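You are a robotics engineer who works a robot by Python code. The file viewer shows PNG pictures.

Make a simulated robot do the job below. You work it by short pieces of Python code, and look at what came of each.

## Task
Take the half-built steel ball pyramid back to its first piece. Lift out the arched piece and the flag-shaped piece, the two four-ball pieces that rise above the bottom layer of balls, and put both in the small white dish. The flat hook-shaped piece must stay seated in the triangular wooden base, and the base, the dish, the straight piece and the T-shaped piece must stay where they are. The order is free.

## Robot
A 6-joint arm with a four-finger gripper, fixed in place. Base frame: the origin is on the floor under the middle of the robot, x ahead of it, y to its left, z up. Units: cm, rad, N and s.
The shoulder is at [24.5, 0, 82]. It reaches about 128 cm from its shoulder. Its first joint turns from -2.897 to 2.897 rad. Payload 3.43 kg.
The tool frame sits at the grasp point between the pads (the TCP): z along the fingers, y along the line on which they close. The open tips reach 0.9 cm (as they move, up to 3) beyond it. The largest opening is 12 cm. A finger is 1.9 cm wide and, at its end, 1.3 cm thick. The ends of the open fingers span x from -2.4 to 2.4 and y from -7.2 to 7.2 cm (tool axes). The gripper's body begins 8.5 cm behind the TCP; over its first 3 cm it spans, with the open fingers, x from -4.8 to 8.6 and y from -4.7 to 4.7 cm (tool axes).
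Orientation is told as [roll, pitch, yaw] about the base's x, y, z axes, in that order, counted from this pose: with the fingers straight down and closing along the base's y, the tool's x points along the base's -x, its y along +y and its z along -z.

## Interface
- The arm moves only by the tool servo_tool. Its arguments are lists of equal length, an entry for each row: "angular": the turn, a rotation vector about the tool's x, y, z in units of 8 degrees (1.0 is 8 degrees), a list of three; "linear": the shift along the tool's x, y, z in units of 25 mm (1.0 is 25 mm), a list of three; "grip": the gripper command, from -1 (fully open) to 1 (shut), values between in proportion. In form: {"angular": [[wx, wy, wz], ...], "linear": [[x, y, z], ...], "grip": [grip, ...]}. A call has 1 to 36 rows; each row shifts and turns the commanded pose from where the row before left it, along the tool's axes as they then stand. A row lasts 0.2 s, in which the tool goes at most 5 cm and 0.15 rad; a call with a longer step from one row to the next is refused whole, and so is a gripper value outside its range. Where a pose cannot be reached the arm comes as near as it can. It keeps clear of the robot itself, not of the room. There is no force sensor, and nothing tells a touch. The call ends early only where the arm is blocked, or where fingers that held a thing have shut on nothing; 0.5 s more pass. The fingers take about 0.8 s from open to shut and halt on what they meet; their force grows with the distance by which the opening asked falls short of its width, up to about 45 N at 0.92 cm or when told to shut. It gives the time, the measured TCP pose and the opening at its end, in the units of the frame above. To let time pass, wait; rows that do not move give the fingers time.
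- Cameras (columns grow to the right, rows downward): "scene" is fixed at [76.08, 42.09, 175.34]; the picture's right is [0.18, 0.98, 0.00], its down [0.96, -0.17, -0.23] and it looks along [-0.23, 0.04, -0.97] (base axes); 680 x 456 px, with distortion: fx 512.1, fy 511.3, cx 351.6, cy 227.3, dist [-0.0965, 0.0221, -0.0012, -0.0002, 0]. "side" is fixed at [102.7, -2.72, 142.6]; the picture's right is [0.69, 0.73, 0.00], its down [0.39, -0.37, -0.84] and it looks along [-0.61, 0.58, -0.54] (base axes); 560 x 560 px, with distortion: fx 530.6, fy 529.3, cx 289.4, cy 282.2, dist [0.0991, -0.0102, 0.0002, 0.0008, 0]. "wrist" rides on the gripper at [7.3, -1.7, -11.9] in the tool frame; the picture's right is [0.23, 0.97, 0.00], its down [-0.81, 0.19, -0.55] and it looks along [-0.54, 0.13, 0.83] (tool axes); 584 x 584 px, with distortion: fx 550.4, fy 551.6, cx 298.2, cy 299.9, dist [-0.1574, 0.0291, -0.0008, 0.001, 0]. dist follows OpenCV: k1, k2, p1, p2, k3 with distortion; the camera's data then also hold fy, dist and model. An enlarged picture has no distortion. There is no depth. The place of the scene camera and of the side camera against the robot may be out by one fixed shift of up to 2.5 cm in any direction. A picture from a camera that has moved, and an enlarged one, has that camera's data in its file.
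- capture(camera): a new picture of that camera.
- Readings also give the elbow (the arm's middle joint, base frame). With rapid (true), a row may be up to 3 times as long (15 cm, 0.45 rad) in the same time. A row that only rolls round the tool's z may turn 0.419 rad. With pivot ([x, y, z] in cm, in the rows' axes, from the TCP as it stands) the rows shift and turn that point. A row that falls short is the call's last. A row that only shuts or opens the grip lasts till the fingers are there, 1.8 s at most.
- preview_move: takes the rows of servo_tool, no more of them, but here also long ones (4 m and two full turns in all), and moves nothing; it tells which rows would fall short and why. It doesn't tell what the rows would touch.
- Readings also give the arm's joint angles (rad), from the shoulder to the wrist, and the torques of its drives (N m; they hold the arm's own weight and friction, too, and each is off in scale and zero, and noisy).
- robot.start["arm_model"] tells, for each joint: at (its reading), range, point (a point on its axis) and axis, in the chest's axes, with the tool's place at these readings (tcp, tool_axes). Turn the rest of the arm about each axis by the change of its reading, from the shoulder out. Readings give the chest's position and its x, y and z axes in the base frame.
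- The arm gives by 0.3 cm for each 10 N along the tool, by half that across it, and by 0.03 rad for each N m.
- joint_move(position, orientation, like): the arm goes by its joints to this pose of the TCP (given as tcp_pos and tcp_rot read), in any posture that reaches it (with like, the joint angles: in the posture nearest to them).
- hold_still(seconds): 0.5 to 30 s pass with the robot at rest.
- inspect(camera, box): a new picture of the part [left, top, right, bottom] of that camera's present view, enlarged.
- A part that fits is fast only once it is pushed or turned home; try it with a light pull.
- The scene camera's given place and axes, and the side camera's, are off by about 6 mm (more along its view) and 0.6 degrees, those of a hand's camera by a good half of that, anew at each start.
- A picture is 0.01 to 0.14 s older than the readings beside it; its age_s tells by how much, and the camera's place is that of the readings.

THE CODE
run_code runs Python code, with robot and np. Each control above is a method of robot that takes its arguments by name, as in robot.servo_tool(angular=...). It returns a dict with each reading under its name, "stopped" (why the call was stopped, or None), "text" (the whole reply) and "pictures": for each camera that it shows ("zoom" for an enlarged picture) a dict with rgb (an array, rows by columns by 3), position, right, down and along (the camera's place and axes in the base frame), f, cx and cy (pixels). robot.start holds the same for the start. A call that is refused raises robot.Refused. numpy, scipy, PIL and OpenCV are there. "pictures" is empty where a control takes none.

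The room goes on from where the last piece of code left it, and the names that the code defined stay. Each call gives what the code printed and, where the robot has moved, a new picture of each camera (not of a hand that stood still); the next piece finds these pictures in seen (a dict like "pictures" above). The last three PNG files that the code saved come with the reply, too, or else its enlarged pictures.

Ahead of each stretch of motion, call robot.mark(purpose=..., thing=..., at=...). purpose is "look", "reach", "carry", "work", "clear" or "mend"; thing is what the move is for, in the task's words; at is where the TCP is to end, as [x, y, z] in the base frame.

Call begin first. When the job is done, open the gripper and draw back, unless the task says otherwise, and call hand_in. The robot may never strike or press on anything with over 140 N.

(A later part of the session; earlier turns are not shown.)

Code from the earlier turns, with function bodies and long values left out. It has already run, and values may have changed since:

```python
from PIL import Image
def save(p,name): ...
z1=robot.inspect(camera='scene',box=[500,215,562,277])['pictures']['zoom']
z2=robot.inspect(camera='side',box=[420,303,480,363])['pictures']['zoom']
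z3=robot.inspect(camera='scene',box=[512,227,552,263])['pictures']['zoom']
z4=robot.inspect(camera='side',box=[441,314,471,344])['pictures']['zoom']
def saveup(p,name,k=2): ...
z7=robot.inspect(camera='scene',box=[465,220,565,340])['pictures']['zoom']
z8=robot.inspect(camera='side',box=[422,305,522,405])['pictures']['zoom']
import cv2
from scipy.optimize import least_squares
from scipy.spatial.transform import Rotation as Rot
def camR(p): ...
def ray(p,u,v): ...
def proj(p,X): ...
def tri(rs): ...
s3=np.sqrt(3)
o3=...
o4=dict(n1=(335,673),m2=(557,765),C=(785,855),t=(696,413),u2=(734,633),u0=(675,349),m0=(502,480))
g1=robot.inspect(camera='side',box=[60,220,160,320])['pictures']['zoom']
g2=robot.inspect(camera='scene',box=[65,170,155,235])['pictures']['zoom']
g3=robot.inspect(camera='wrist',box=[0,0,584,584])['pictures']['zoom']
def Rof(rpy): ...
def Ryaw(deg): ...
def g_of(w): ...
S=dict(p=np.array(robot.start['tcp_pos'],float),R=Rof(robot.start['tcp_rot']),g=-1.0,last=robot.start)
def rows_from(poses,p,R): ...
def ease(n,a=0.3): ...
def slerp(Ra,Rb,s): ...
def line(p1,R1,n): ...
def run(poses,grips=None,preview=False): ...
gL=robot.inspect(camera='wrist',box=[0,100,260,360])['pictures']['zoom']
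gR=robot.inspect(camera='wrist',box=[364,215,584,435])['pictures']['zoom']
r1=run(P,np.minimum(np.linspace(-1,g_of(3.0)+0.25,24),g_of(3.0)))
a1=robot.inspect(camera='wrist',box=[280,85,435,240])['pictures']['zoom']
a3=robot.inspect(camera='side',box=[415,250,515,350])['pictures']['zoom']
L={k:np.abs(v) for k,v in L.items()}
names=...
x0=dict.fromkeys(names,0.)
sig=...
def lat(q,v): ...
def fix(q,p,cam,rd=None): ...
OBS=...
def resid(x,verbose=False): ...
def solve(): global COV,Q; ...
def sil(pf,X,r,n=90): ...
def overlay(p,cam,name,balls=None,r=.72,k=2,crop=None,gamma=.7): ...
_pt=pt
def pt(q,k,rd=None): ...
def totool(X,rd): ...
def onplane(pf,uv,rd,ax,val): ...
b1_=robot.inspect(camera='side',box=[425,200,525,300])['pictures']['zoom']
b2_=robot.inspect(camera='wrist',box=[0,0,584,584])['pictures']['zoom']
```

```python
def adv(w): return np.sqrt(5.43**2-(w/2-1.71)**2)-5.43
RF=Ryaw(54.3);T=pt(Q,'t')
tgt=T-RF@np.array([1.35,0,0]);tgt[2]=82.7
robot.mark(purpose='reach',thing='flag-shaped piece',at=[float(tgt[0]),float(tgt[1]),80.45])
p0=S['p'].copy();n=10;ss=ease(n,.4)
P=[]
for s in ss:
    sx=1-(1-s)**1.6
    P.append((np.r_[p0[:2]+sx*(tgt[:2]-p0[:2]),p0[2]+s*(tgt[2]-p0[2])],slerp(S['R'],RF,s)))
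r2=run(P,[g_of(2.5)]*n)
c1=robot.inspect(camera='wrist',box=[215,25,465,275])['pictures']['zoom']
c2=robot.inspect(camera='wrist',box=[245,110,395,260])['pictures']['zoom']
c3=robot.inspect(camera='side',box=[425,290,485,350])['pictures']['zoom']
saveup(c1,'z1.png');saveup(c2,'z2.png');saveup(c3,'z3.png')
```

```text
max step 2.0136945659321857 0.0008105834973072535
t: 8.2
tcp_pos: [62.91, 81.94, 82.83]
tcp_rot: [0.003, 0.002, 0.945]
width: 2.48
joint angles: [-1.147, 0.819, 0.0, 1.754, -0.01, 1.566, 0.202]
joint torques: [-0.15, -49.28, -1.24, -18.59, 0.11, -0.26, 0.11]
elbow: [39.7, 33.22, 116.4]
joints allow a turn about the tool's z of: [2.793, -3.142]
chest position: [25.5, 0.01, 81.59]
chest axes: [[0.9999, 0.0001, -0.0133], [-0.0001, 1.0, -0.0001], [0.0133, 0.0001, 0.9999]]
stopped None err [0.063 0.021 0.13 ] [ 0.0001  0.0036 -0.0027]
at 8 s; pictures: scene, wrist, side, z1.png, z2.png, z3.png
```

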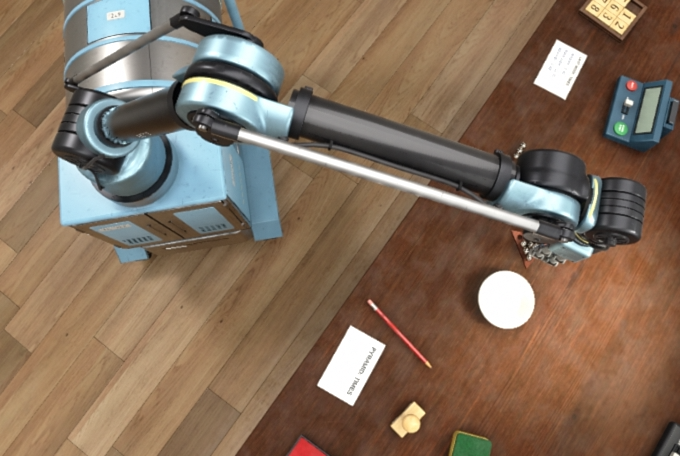

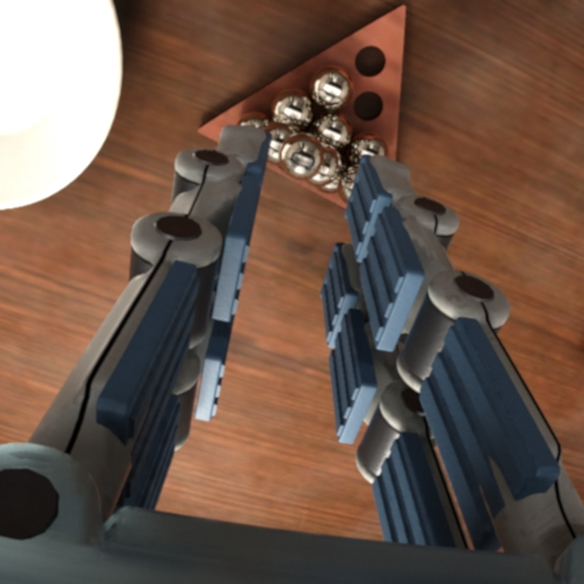

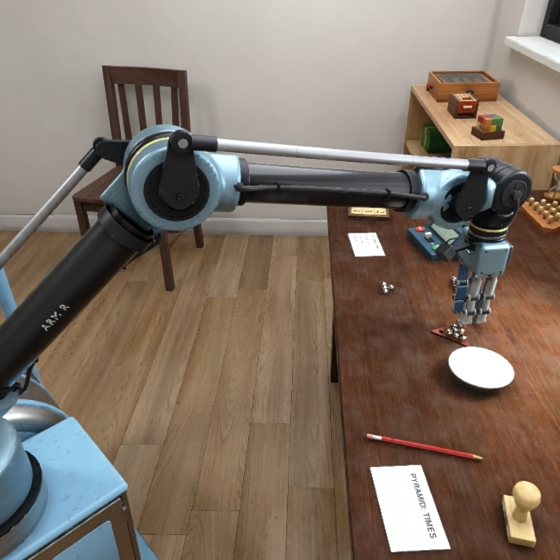

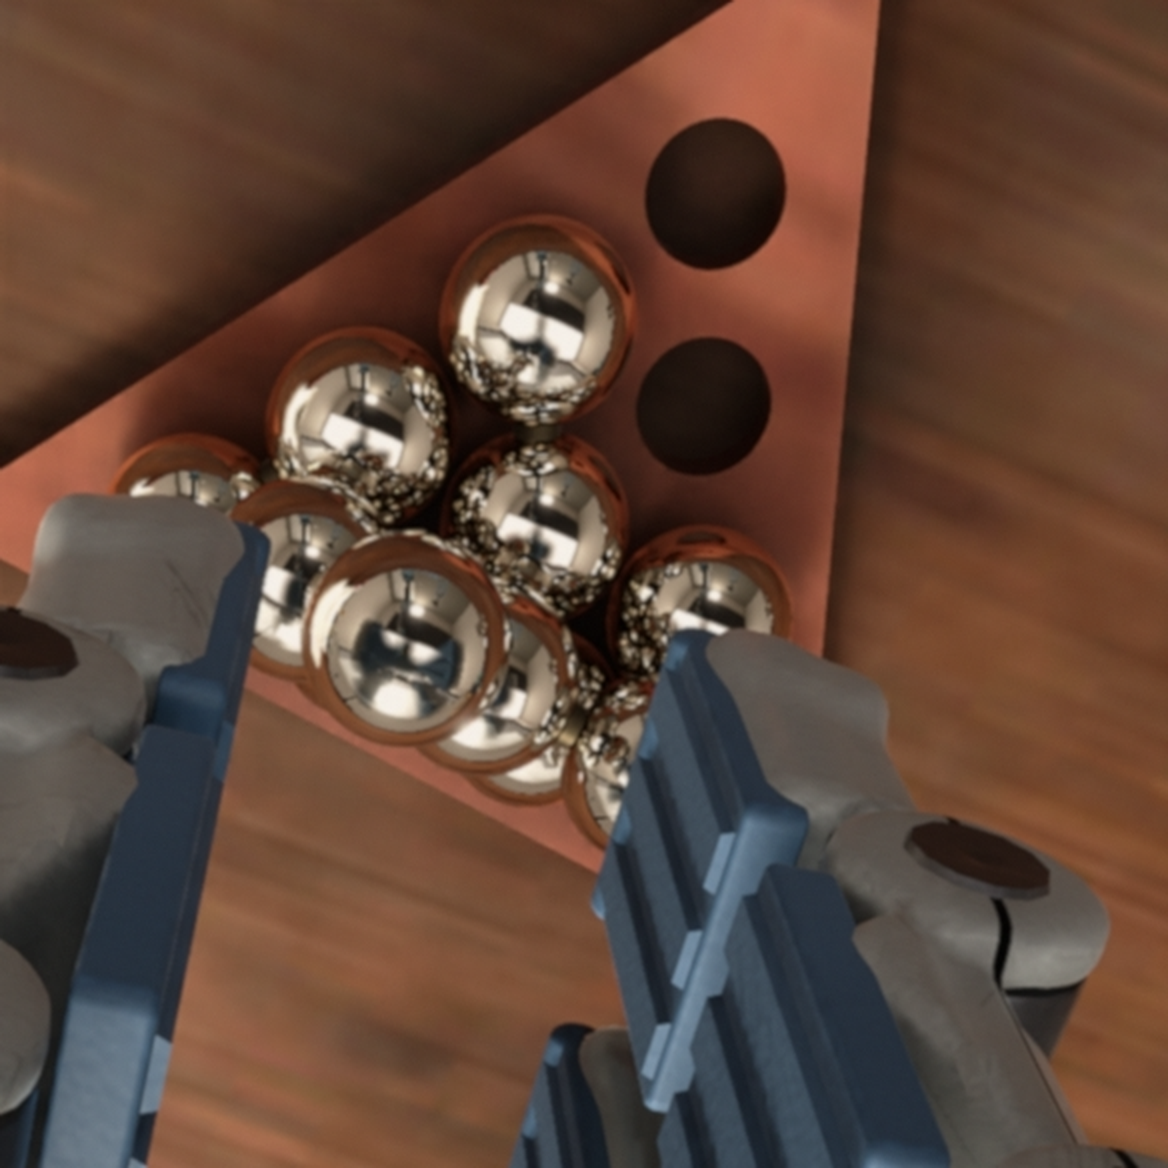

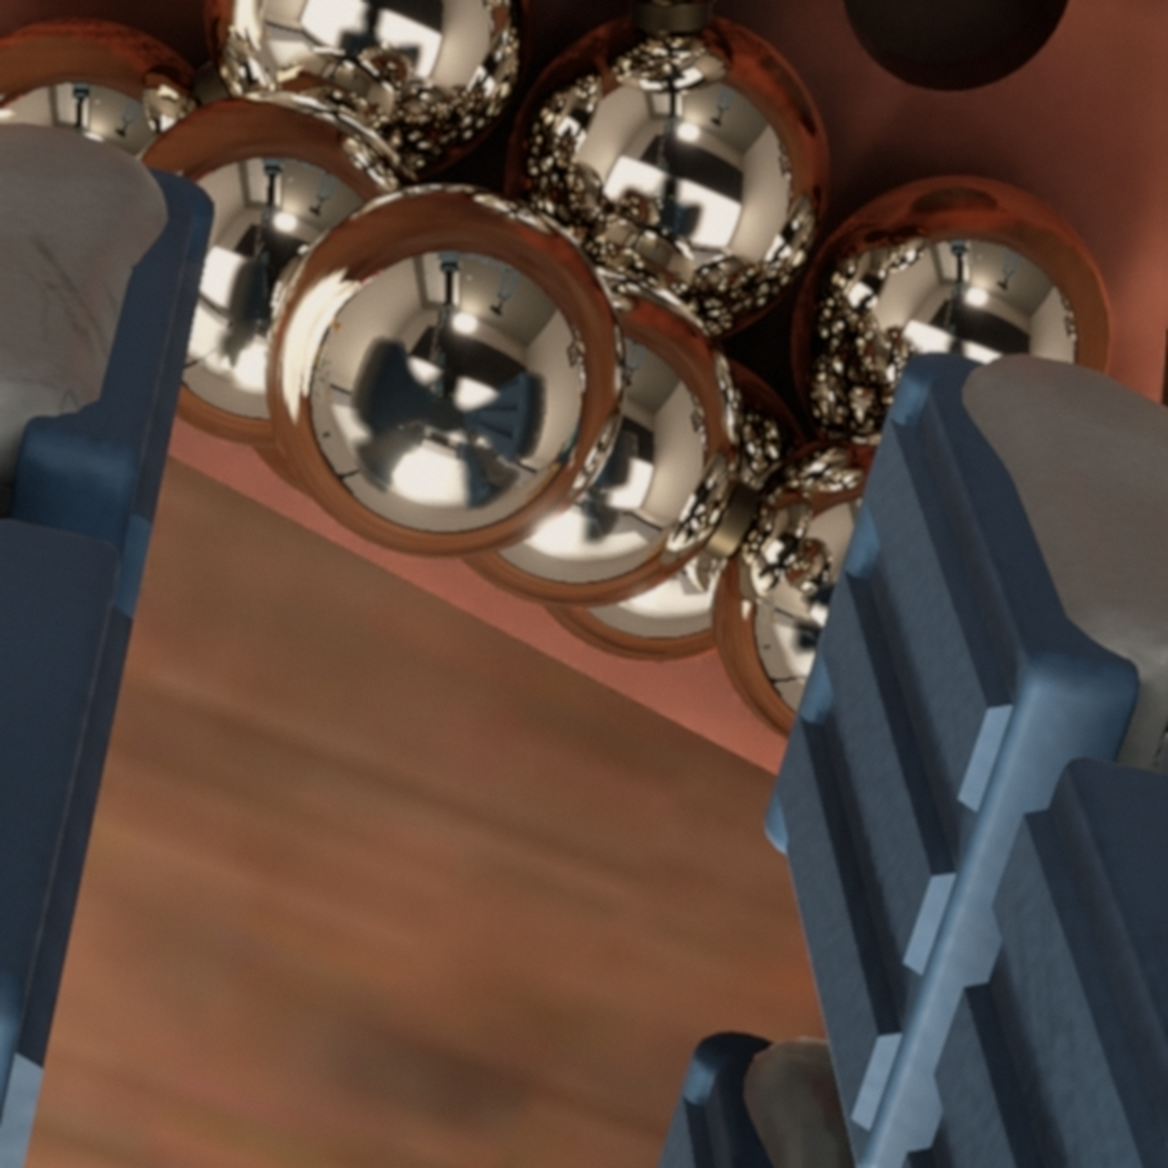

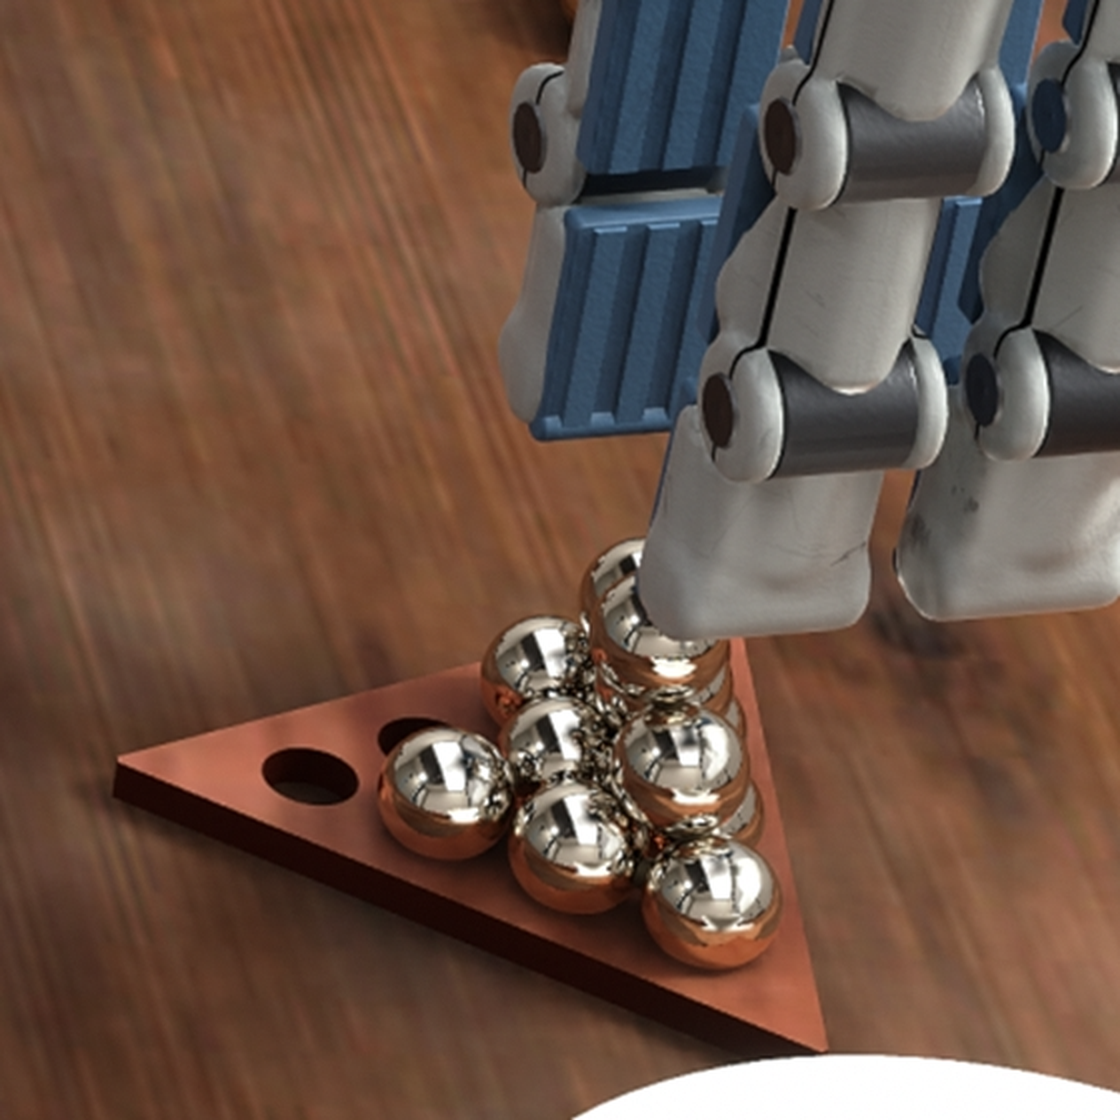

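```python
RD={0.0:'A',r1['t']:'B',r2['t']:'C'}
def addpose(tag):
    for i in range(3):
        k=f'p{tag}{i}';names.append(k);x0[k]=0.;sig[k]=.05
        k=f'o{tag}{i}';names.append(k);x0[k]=0.;sig[k]=.002
for tag in 'ABC': addpose(tag)
for k,v in dict(kx=2.42,ky0=2.64,kz0=-9.31,ky1=.93,kz1=-3.88,ky2=.85,kz2=-.46).items(): names.append(k);x0[k]=v;sig[k]=.3
def perturb(q,rd):
    tag=RD.get(rd['t'])
    if tag is None: return np.zeros(3),np.eye(3)
    return np.array([q[f'p{tag}{i}'] for i in range(3)]),Rot.from_rotvec([q[f'o{tag}{i}'] for i in range(3)]).as_matrix()
_fix=fix
def fix(q,p,cam,rd=None):
    p=_fix(q,p,cam)
    if cam=='wrist' and rd is not None:
        t,M=perturb(q,rd);c=np.array(rd['tcp_pos'])
        p['position']=c+t+M@(p['position']-c)
        for k in('right','down','along'):p[k]=M@p[k]
    return p
def fromtool(q,v,rd):
    t,M=perturb(q,rd);return np.array(rd['tcp_pos'])+t+M@Rof(rd['tcp_rot'])@np.array(v)
def intool(q,X,rd):
    t,M=perturb(q,rd);return (M@Rof(rd['tcp_rot'])).T@(X-np.array(rd['tcp_pos'])-t)
def pt(q,k,rd=None):
    if isinstance(k,tuple):
        sy,sx,i=k;w=rd['width']
        if i=='k0': return fromtool(q,[sx*q['kx'],sy*q['ky0'],q['kz0']],rd)
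        a=adv(w) if w<10 else q['z12']-q['z3']
        if i in('k1','k2'): return fromtool(q,[sx*q['kx'],sy*(w/2+q['ky'+i[1]]),q['kz'+i[1]]+a],rd)
        return fromtool(q,[sx*q['fx']+(1.5-i)*q['fp'],sy*(w/2+q['fy']),q['z3']+a],rd)
    X=_pt(q,k,rd)
    if k=='t': X=X+[q['tx'],q['ty'],q['tz']]
    if k in('u0','u1','u2'): X=X+[0,0,q['uz']]
    return X
def resid(x,verbose=False):
    q=dict(zip(names,x));out=[]
    for p,cam,rd,ob,k in OBS:
        pf=fix(q,p,cam,rd)
        for key,uv in ob.items():
            X=pt(q,key,rd);dist=(X-pf['position'])@pf['along']
            e=(proj(pf,X)[0]-((np.array(uv)+.5)/k-.5))*dist/p['f']
            out+=list(e/(0.02 if cam=='wrist' else 0.025))
            if verbose and np.linalg.norm(e)>.05: print(cam,rd['t'],key,np.round(e,3))
    out+=[(q[k]-x0[k])/s for k,s in sig.items()]
    return np.array(out)
OBS+=[(b2_,'wrist',r1,{(-1,1,'k2'):(418,334),(-1,1,'k1'):(352,461),(1,1,'k2'):(860,432),(1,1,'k1'):(946,581)},2),
(b1_,'side',r1,{(1,1,'k1'):(275,531),(1,1,'k2'):(243,719),(-1,1,'k1'):(415,709),(-1,1,'k2'):(375,902),(1,1,'k0'):(322,212),(-1,1,'k0'):(484,398)},2),
(g1,'side',robot.start,{(1,-1,'k0'):(143,230),(1,-1,'k1'):(673,405),(1,-1,'k2'):(728,725)},2),
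(g2,'scene',robot.start,{(1,-1,'k0'):(175,675),(1,-1,'k1'):(870,688),(1,-1,'k2'):(1025,779)},2),
(c1,'wrist',r2,{'hA':(715.5,193.5),'hn0':(703.5,406),'n1':(538,319),'m2':(359,426),'m1':(535,528),'m0':(699,618),'t':(406,638),(1,1,'k2'):(977,859)},2),
(c2,'wrist',r2,{'t':(447,370),'u1':(572,437),(1,1,0):(908,405),(1,1,1):(862,550),(1,1,2):(818,697),(1,1,3):(776,835)},2),
(c3,'side',r2,{(1,1,'k2'):(528,137),(-1,1,'k1'):(780,137),(-1,1,'k2'):(717,409),(1,1,0):(552,424),(1,1,1):(602,419),(1,1,2):(654,415),'hA':(310,775),'n1':(446,793),'m2':(578,846),'C':(712,900)},2)]
solve()
for k in ['t','u0','u1','u2','C','m2']: print(k,np.round(pt(Q,k),3),np.round(intool(Q,pt(Q,k),r2),3))
pf=fix(Q,c3,'side')
def onpl(pf,uv,rd,ax,val):
    o,d=ray(pf,uv[0]/2-.25,uv[1]/2-.25);a=intool(Q,o,rd);d=intool(Q,o+d,rd)-a;return a+d*(val-a[ax])/d[ax]
print('tip edge',onpl(pf,(600,437),r2,1,1.24+.15),'ridge end',onpl(pf,(630,428),r2,1,1.24+.05))
```

```text
wrist 6.0 (1, 1, 0) [-0.033 -0.072]
wrist 6.0 (1, 1, 1) [-0.03  -0.052]
wrist 6.0 (1, 1, 2) [-0.034 -0.042]
wrist 6.0 (-1, 1, 'k2') [-0.048 -0.036]
wrist 6.0 (1, 1, 'k2') [-0.075 -0.043]
wrist 6.0 (1, 1, 'k1') [-0.065 -0.006]
wrist 8.2 (1, 1, 'k2') [0.024 0.148]
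wrist 8.2 (1, 1, 0) [0.105 0.142]
wrist 8.2 (1, 1, 1) [0.103 0.156]
wrist 8.2 (1, 1, 2) [0.1  0.14]
wrist 8.2 (1, 1, 3) [0.097 0.136]
{'wt0': (-0.056, 0.053), 'wt1': (0.064, 0.07), 'wt2': (0.224, 0.104), 'wr0': (0.018, 0.003), 'wr1': (-0.006, 0.003), 'wr2': (-0.004, 0.001), 'ct0': (-0.136, 0.481), 'ct1': (-0.008, 0.464), 'ct2': (0.2, 0.466), 'cr0': (0.003, 0.004), 'cr1': (0.001, 0.005), 'cr2': (0.011, 0.002), 'st0': (0.102, 0.474), 'st1': (-0.145, 0.462), 'st2': (0.198, 0.47), 'sr0': (-0.007, 0.002), 'sr1': (0.002, 0.003), 'sr2': (-0.003, 0.002), 'sh0': (-1.618, 0.485), 'sh1': (0.794, 0.48), 'sh2': (-1.415, 0.481), 'x': (61.219, 0.097), 'y': (80.992, 0.094), 'z': (75.929, 0.174), 'yaw': (-0.907, 0.003), 'd': (1.498, 0.005), 'r': (0.73, 0.1), 'hb': (-0.478, 0.017), 'rc': (4.629, 0.014), 'fx': (1.419, 0.009), 'fp': (0.574, 0.006), 'fy': (0.114, 0.028), 'z12': (0.715, 0.101), 'z3': (2.709, 0.104), 'tx': (0.118, 0.016), 'ty': (-0.036, 0.027), 'tz': (-0.119, 0.041), 'uz': (-0.076, 0.023), 'pA0': (-0.002, 0.049), 'oA0': (0.001, 0.002), 'pA1': (0.011, 0.051), 'oA1': (0.0, 0.002), 'pA2': (0.006, 0.05), 'oA2': (0.0, 0.002), 'pB0': (0.101, 0.094), 'oB0': (-0.008, 0.004), 'pB1': (-0.139, 0.095), 'oB1': (0.001, 0.002), 'pB2': (0.078, 0.103), 'oB2': (-0.001, 0.002), 'pC0': (-0.076, 0.096), 'oC0': (0.006, 0.005), 'pC1': (0.05, 0.08), 'oC1': (-0.003, 0.003), 'pC2': (-0.146, 0.125), 'oC2': (0.0, 0.002), 'kx': (2.569, 0.029), 'ky0': (3.093, 0.029), 'kz0': (-8.912, 0.108), 'ky1': (1.342, 0.024), 'kz1': (-3.599, 0.107), 'ky2': (1.254, 0.021), 'kz2': (-0.218, 0.108)}
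t [62.02110821 80.66890221 78.37492185] yaw -51.96090384821854
t [62.139 80.633 78.256] [ 1.527 -0.247  4.421]
u0 [60.977 82.705 77.076] [0.533 1.903 5.613]
u1 [61.9   81.525 77.076] [0.949 0.464 5.606]
u2 [62.823 80.346 77.076] [ 1.364 -0.975  5.599]
C [63.625 80.022 75.929] [ 1.162 -1.818  6.743]
m2 [62.142 79.813 75.929] [ 2.2   -0.739  6.743]
tip edge [1.71230808 1.39       2.95234888] ridge end [1.4481062  1.29       2.79058164]
at 8 s; pictures: none, as the robot has not moved
```

```python
cc=robot.capture(camera='wrist');print(cc['text'],cc.keys())
for p,rd in [(g3,robot.start),(a1,r1),(b2_,r1),(c1,r2),(c2,r2),(cc['pictures']['wrist'],r2)]+[(r['pictures']['wrist'],r) for r in (r1,r2) if 'wrist' in r['pictures']]:
    R=Rof(rd['tcp_rot']);print(np.round(totool(p['position'],rd),3),np.round(R.T@p['along'],4),np.round(R.T@p['right'],4),p['position'])
```

```text
taken dict_keys(['stopped', 'text', 'taken', 'pictures'])
[  7.153  -1.719 -11.726] [-0.5381  0.126   0.8334] [0.2307 0.973  0.002 ] [ 45.45   9.09 121.07]
[  7.14   -1.632 -11.718] [-0.5387  0.1289  0.8325] [ 0.2305  0.9731 -0.0015] [ 60.62  68.82 104.64]
[  7.14   -1.632 -11.718] [-0.5387  0.1289  0.8325] [ 0.2305  0.9731 -0.0015] [ 60.62  68.82 104.64]
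[  7.35   -1.743 -11.751] [-0.5408  0.1244  0.832 ] [0.2299 0.9732 0.0039] [60.06 74.96 94.59]
[  7.35   -1.743 -11.751] [-0.5408  0.1244  0.832 ] [0.2299 0.9732 0.0039] [60.06 74.96 94.59]
[  7.35   -1.743 -11.751] [-0.5408  0.1244  0.832 ] [0.2299 0.9732 0.0039] [60.06 74.96 94.59]
at 8 s; pictures: none, as the robot has not moved
```

```python
MT=np.array([7.25,-1.7,-11.8]);MR=camR(g3)@Rof(robot.start['tcp_rot'])
def fix(q,p,cam,rd=None):
    if cam=='wrist':
        rd=rd or S['last'];p=dict(p);t,M=perturb(q,rd);R=M@Rof(rd['tcp_rot'])
        p['position']=np.array(rd['tcp_pos'])+t+R@MT;p['right'],p['down'],p['along']=MR@R.T
    return _fix(q,p,cam)
for k in names:
    if k[0]=='p' and len(k)==3: sig[k]=.08
for k in ['ky0','kz0','ky1','kz1','ky2','kz2']: sig[k]=1
solve()
for k in ['t','u0','u1','u2','C','m2']: print(k,np.round(pt(Q,k),3),np.round(intool(Q,pt(Q,k),r2),3))
pf=fix(Q,c3,'side')
print('tip edge',onpl(pf,(600,437),r2,1,1.24+.15),'ridge end',onpl(pf,(630,428),r2,1,1.24+.05))
print('true tcp',fromtool(Q,[0,0,0],r2),'cmd',S['p'])
```

```text
{'wt0': (0.029, 0.03), 'wt1': (0.197, 0.05), 'wt2': (0.543, 0.067), 'wr0': (0.009, 0.002), 'wr1': (0.001, 0.002), 'wr2': (-0.005, 0.001), 'ct0': (-0.017, 0.466), 'ct1': (-0.017, 0.456), 'ct2': (0.231, 0.463), 'cr0': (0.004, 0.004), 'cr1': (0.003, 0.004), 'cr2': (0.009, 0.002), 'st0': (0.021, 0.464), 'st1': (-0.132, 0.46), 'st2': (0.121, 0.453), 'sr0': (-0.005, 0.002), 'sr1': (0.001, 0.002), 'sr2': (-0.003, 0.002), 'sh0': (-1.636, 0.471), 'sh1': (0.926, 0.473), 'sh2': (-1.353, 0.481), 'x': (61.307, 0.064), 'y': (80.996, 0.083), 'z': (75.826, 0.117), 'yaw': (-0.908, 0.003), 'd': (1.496, 0.005), 'r': (0.73, 0.1), 'hb': (-0.481, 0.017), 'rc': (4.62, 0.014), 'fx': (1.392, 0.006), 'fp': (0.566, 0.005), 'fy': (0.039, 0.012),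 'z12': (0.765, 0.071), 'z3': (2.801, 0.075), 'tx': (0.123, 0.014), 'ty': (-0.006, 0.022), 'tz': (-0.119, 0.04), 'uz': (-0.069, 0.022), 'pA0': (-0.002, 0.076), 'oA0': (0.0, 0.002), 'pA1': (0.048, 0.093), 'oA1': (-0.0, 0.002), 'pA2': (0.027, 0.081), 'oA2': (0.0, 0.002), 'pB0': (0.025, 0.06), 'oB0': (0.0, 0.002), 'pB1': (0.012, 0.067), 'oB1': (0.001, 0.002), 'pB2': (0.029, 0.065), 'oB2': (0.0, 0.002), 'pC0': (-0.018, 0.061), 'oC0': (0.001, 0.002), 'pC1': (-0.077, 0.079), 'oC1': (-0.001, 0.002), 'pC2': (-0.064, 0.079), 'oC2': (-0.0, 0.002), 'kx': (2.499, 0.017), 'ky0': (3.09, 0.023), 'kz0': (-8.838, 0.08), 'ky1': (1.343, 0.016), 'kz1': (-3.468, 0.078), 'ky2': (1.261, 0.013), 'kz2': (-0.076, 0.078)}
t [62.10721424 80.67232174 78.26869893] yaw -52.04046906343924
t [62.23  80.666 78.15 ] [ 1.356 -0.176  4.616]
u0 [61.068 82.707 76.979] [0.382 1.959 5.792]
u1 [61.988 81.528 76.979] [0.799 0.522 5.789]
u2 [62.908 80.348 76.979] [ 1.216 -0.914  5.786]
C [63.708 80.024 75.826] [ 1.009 -1.756  6.936]
m2 [62.227 79.817 75.826] [ 2.045 -0.676  6.939]
tip edge [1.61256354 1.39       3.09340263] ridge end [1.34932625 1.29       2.93014469]
true tcp [62.89160626 81.86250166 82.7660652 ] cmd [62.84701667 81.91943778 82.7       ]
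at 8 s; pictures: none, as the robot has not moved
```

```python
tgt=S['p']+S['R']@np.array([-0.02,-0.176,2.03])
robot.mark(purpose='reach',thing='flag-shaped piece',at=tgt.tolist())
r3=run(line(tgt,RF,5))
d1=robot.inspect(camera='wrist',box=[215,25,465,275])['pictures']['zoom']
d2=robot.inspect(camera='wrist',box=[235,110,385,260])['pictures']['zoom']
d3=robot.inspect(camera='side',box=[425,290,485,350])['pictures']['zoom']
saveup(d1,'z1.png');saveup(d2,'z2.png');saveup(d3,'z3.png')
```

```text
max step 0.5496775638474384 4.890384597522627e-23
t: 9.5
tcp_pos: [62.95, 81.69, 80.82]
tcp_rot: [0.003, 0.002, 0.945]
width: 2.48
joint angles: [-1.145, 0.827, 0.0, 1.796, -0.01, 1.566, 0.201]
joint torques: [-0.31, -48.74, -1.29, -18.52, 0.07, -0.19, 0.15]
elbow: [39.52, 33.27, 115.73]
joints allow a turn about the tool's z of: [2.793, -3.142]
chest position: [25.5, 0.01, 81.6]
chest axes: [[0.9999, 0.0001, -0.0133], [-0.0001, 1.0, -0.0001], [0.0133, 0.0001, 0.9999]]
stopped None err [-0.052 -0.143  0.15 ] [ 0.0001  0.0036 -0.0027]
at 10 s; pictures: scene, wrist, side, z1.png, z2.png, z3.png
```

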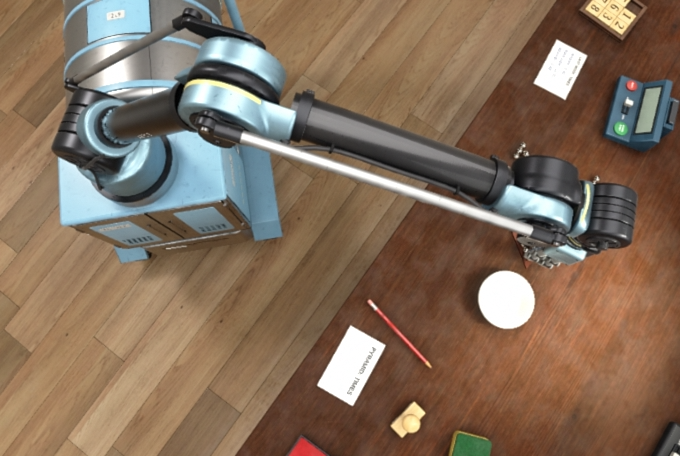

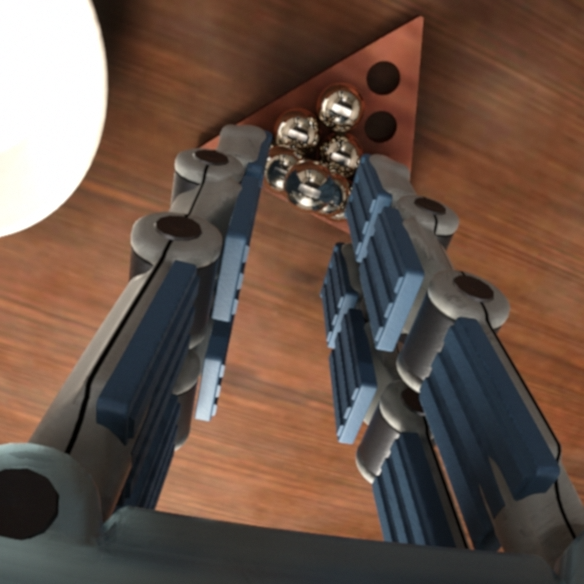

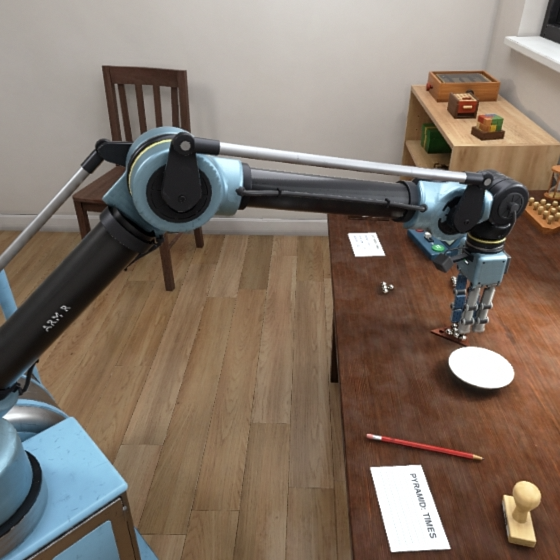

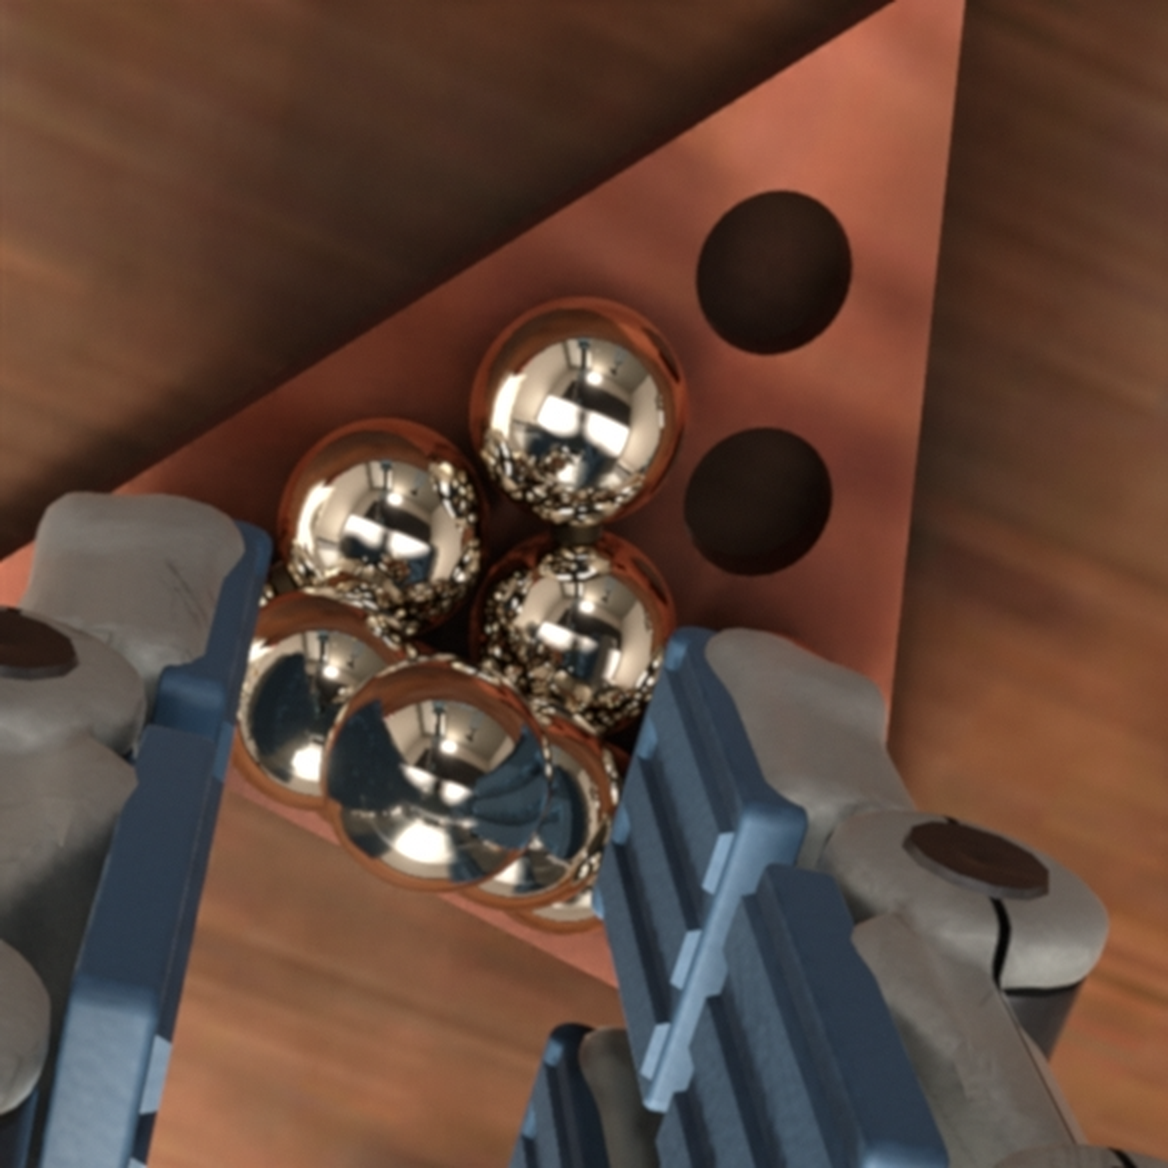

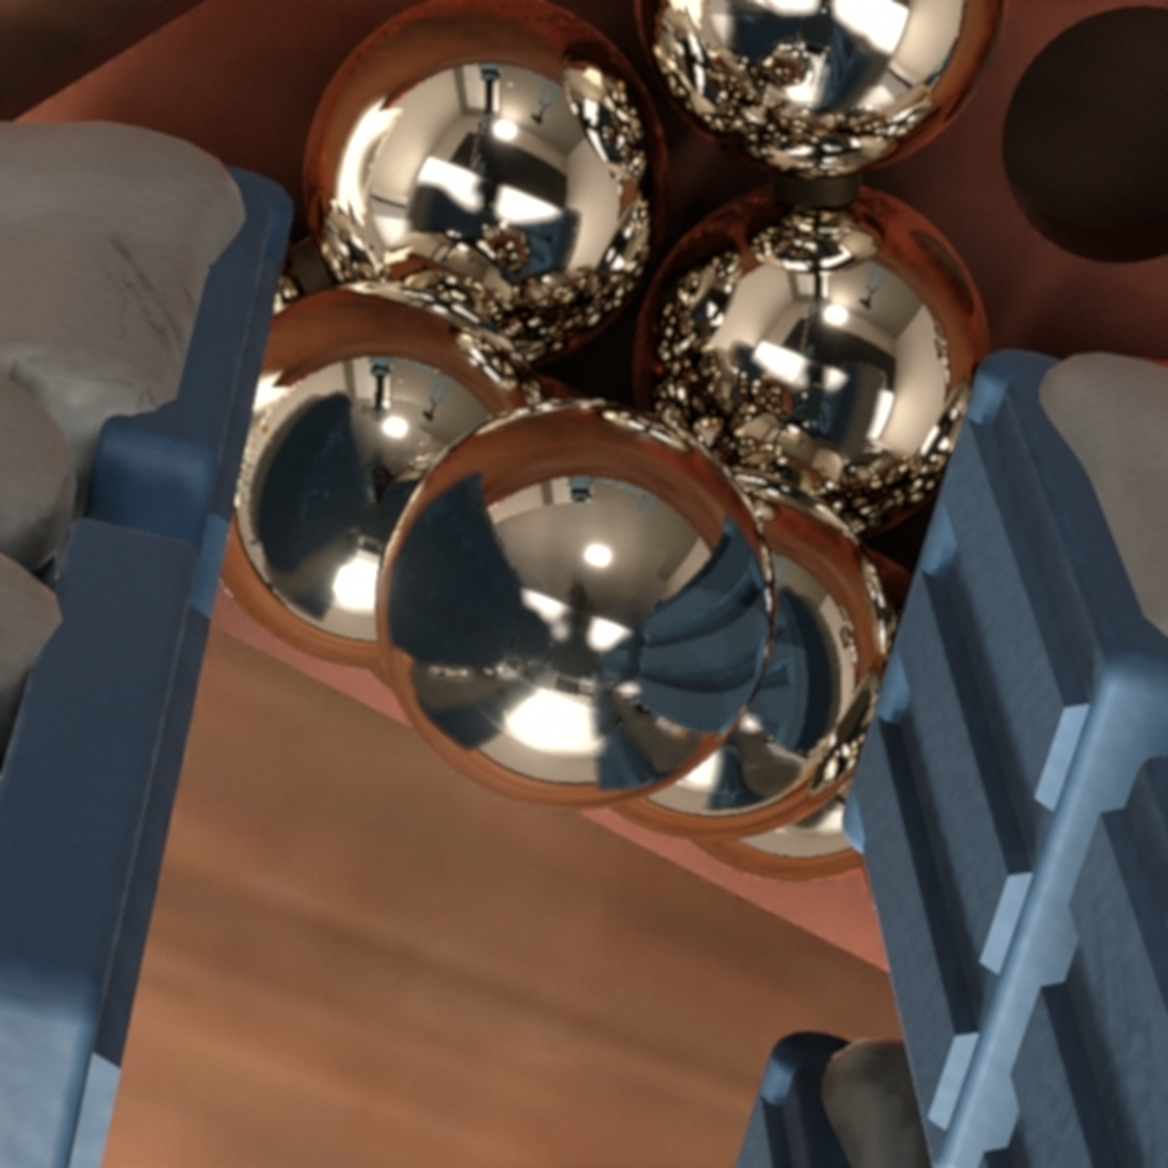

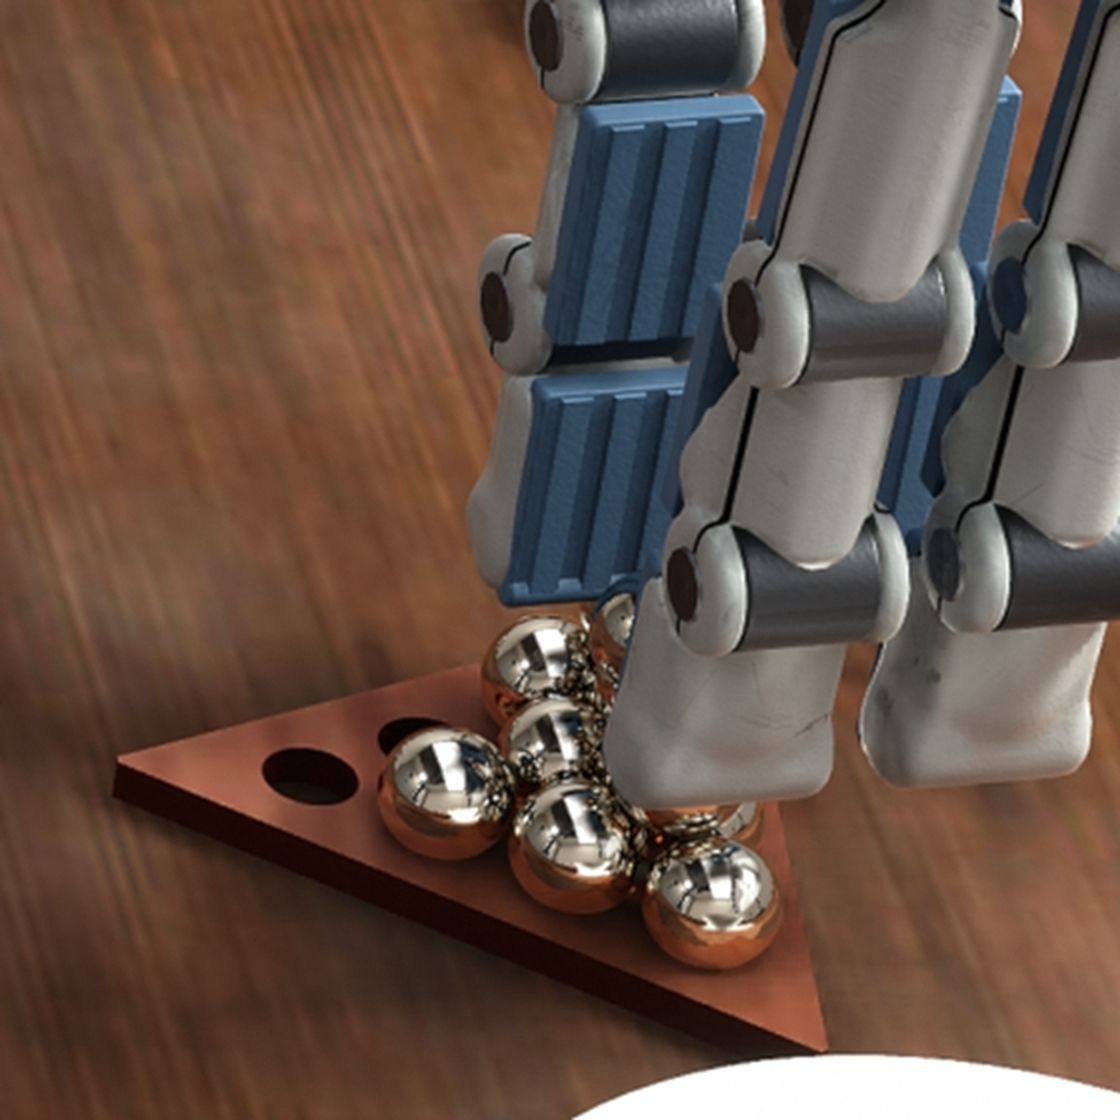

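```python
RD[r3['t']]='D';addpose('D')
for i in range(3): sig[f'pD{i}']=.08
OBS+=[(d1,'wrist',r3,{'hA':(774,272),'hn0':(758.5,501.5),'n1':(579,411),'m2':(383,527),'m1':(574,637),'t':(436,773),(1,1,'k2'):(976,859)},2),
(d2,'wrist',r3,{'t':(576,602)},2),
(d3,'side',r3,{(1,1,'k2'):(496,307),(1,1,'k1'):(544,35),(-1,1,'k1'):(743,315),(-1,1,'k2'):(681,585),(1,1,0):(519,590),(1,1,1):(568,585),'hA':(310,775),'n1':(446,793),'m2':(578,846),'C':(712,900)},2)]
import io,contextlib
with contextlib.redirect_stdout(io.StringIO()): solve()
resid([Q[k] for k in names],True)
for k in ['t','u0','u1','u2','C','m2']: print(k,np.round(pt(Q,k),3),np.round(intool(Q,pt(Q,k),r3),3))
pf=fix(Q,d3,'side')
print('tip edge',onpl(pf,(560,603),r3,1,1.24+.1))
print('true tcp',fromtool(Q,[0,0,0],r3),'cmd',S['p'])
# dish
def contour(p,thr=170):
    m=(p['rgb'].min(2)>thr).astype(np.uint8);cs,_=cv2.findContours(m,cv2.RETR_EXTERNAL,cv2.CHAIN_APPROX_NONE);return max(cs,key=cv2.contourArea)[:,0,:].astype(float)
def onz(pf,uv,z):
    o,d=ray(pf,*uv);return o+d*(z-o[2])/d[2]
cs=[(fix(Q,z7,'scene'),contour(z7)[::8]),(fix(Q,z8,'side'),contour(z8)[::8])]
def f(x): return np.concatenate([[np.linalg.norm(onz(pf,uv,x[2])[:2]-x[:2])-x[3] for uv in c] for pf,c in cs])
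so=least_squares(f,[71,75,77,5.5],loss='soft_l1',f_scale=.05);DISH=so.x;print('dish',DISH,np.abs(so.fun).mean())
pf=fix(Q,z8,'side');fl=[(600,624),(680,643),(760,682),(820,738),(847,800),(838,845)]
so=least_squares(lambda x:[np.linalg.norm(onz(pf,np.array(uv)/2,x[0])[:2]-DISH[:2])-x[1] for uv in fl],[75,3]);print('floor',so.x,so.fun)
pf2=fix(Q,z7,'scene');print([np.linalg.norm(onz(pf2,np.array(uv)/2,so.x[0])[:2]-DISH[:2]) for uv in [(719,600),(700,675),(660,713),(708,545)]])
cA=pt(Q,'cA');pf=fix(Q,c3,'side');print('base top',cA,proj(pf,cA)*2,proj(pf,cA-[0,0,.5])*2)
```

```text
t [62.21  80.672 78.181] [1.261 0.021 2.586]
u0 [61.046 82.712 77.012] [0.29  2.157 3.76 ]
u1 [61.966 81.533 77.012] [0.706 0.72  3.757]
u2 [62.887 80.354 77.012] [ 1.122 -0.717  3.753]
C [63.688 80.03  75.861] [ 0.914 -1.559  4.903]
m2 [62.206 79.822 75.861] [ 1.951 -0.48   4.906]
tip edge [1.72342977 1.34       3.05038014]
true tcp [62.97205802 81.67871112 80.76713693] cmd [63.0016142 81.8329762 80.67     ]
dish [70.8610465  73.33329942 77.3388236   5.3919519 ] 0.03038823628689336
floor [75.71569778  3.21944751] [ 0.12432359  0.00572773 -0.06561125 -0.09347979 -0.02073559  0.04977532]
[np.float64(3.266327327408265), np.float64(3.243035339178899), np.float64(3.239885114433328), np.float64(3.4021070680203342)]
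base top [57.64404108 78.15817488 75.37965808] [[117.34372496 758.37582948]] [[111.04309862 795.05143446]]
at 10 s; pictures: none, as the robot has not moved
```

```python
gs=[g_of(w) for w in (2.0,1.6,1.22,0.8,0.8)]
r4=run([(S['p'].copy(),S['R'].copy())]*len(gs),gs)
e1=robot.inspect(camera='wrist',box=[215,25,465,275])['pictures']['zoom']
e3=robot.inspect(camera='side',box=[425,290,485,350])['pictures']['zoom']
saveup(e1,'z1.png');saveup(e3,'z3.png')
```

```text
max step 0.0 0.0
t: 11.1
tcp_pos: [63.01, 81.84, 80.88]
tcp_rot: [0.001, 0.002, 0.945]
width: 1.44
joint angles: [-1.145, 0.829, 0.0, 1.794, -0.012, 1.566, 0.201]
joint torques: [0.01, -48.83, -1.26, -18.33, -0.05, -0.26, 0.14]
elbow: [39.52, 33.27, 115.73]
joints allow a turn about the tool's z of: [2.793, -3.142]
chest position: [25.5, 0.01, 81.59]
chest axes: [[0.9999, 0.0, -0.0133], [0.0, 1.0, -0.0001], [0.0133, 0.0001, 0.9999]]
stopped None err [0.008 0.007 0.21 ] [-0.001   0.002  -0.0027]
at 11 s; pictures: scene, wrist, side, z1.png, z3.png
```

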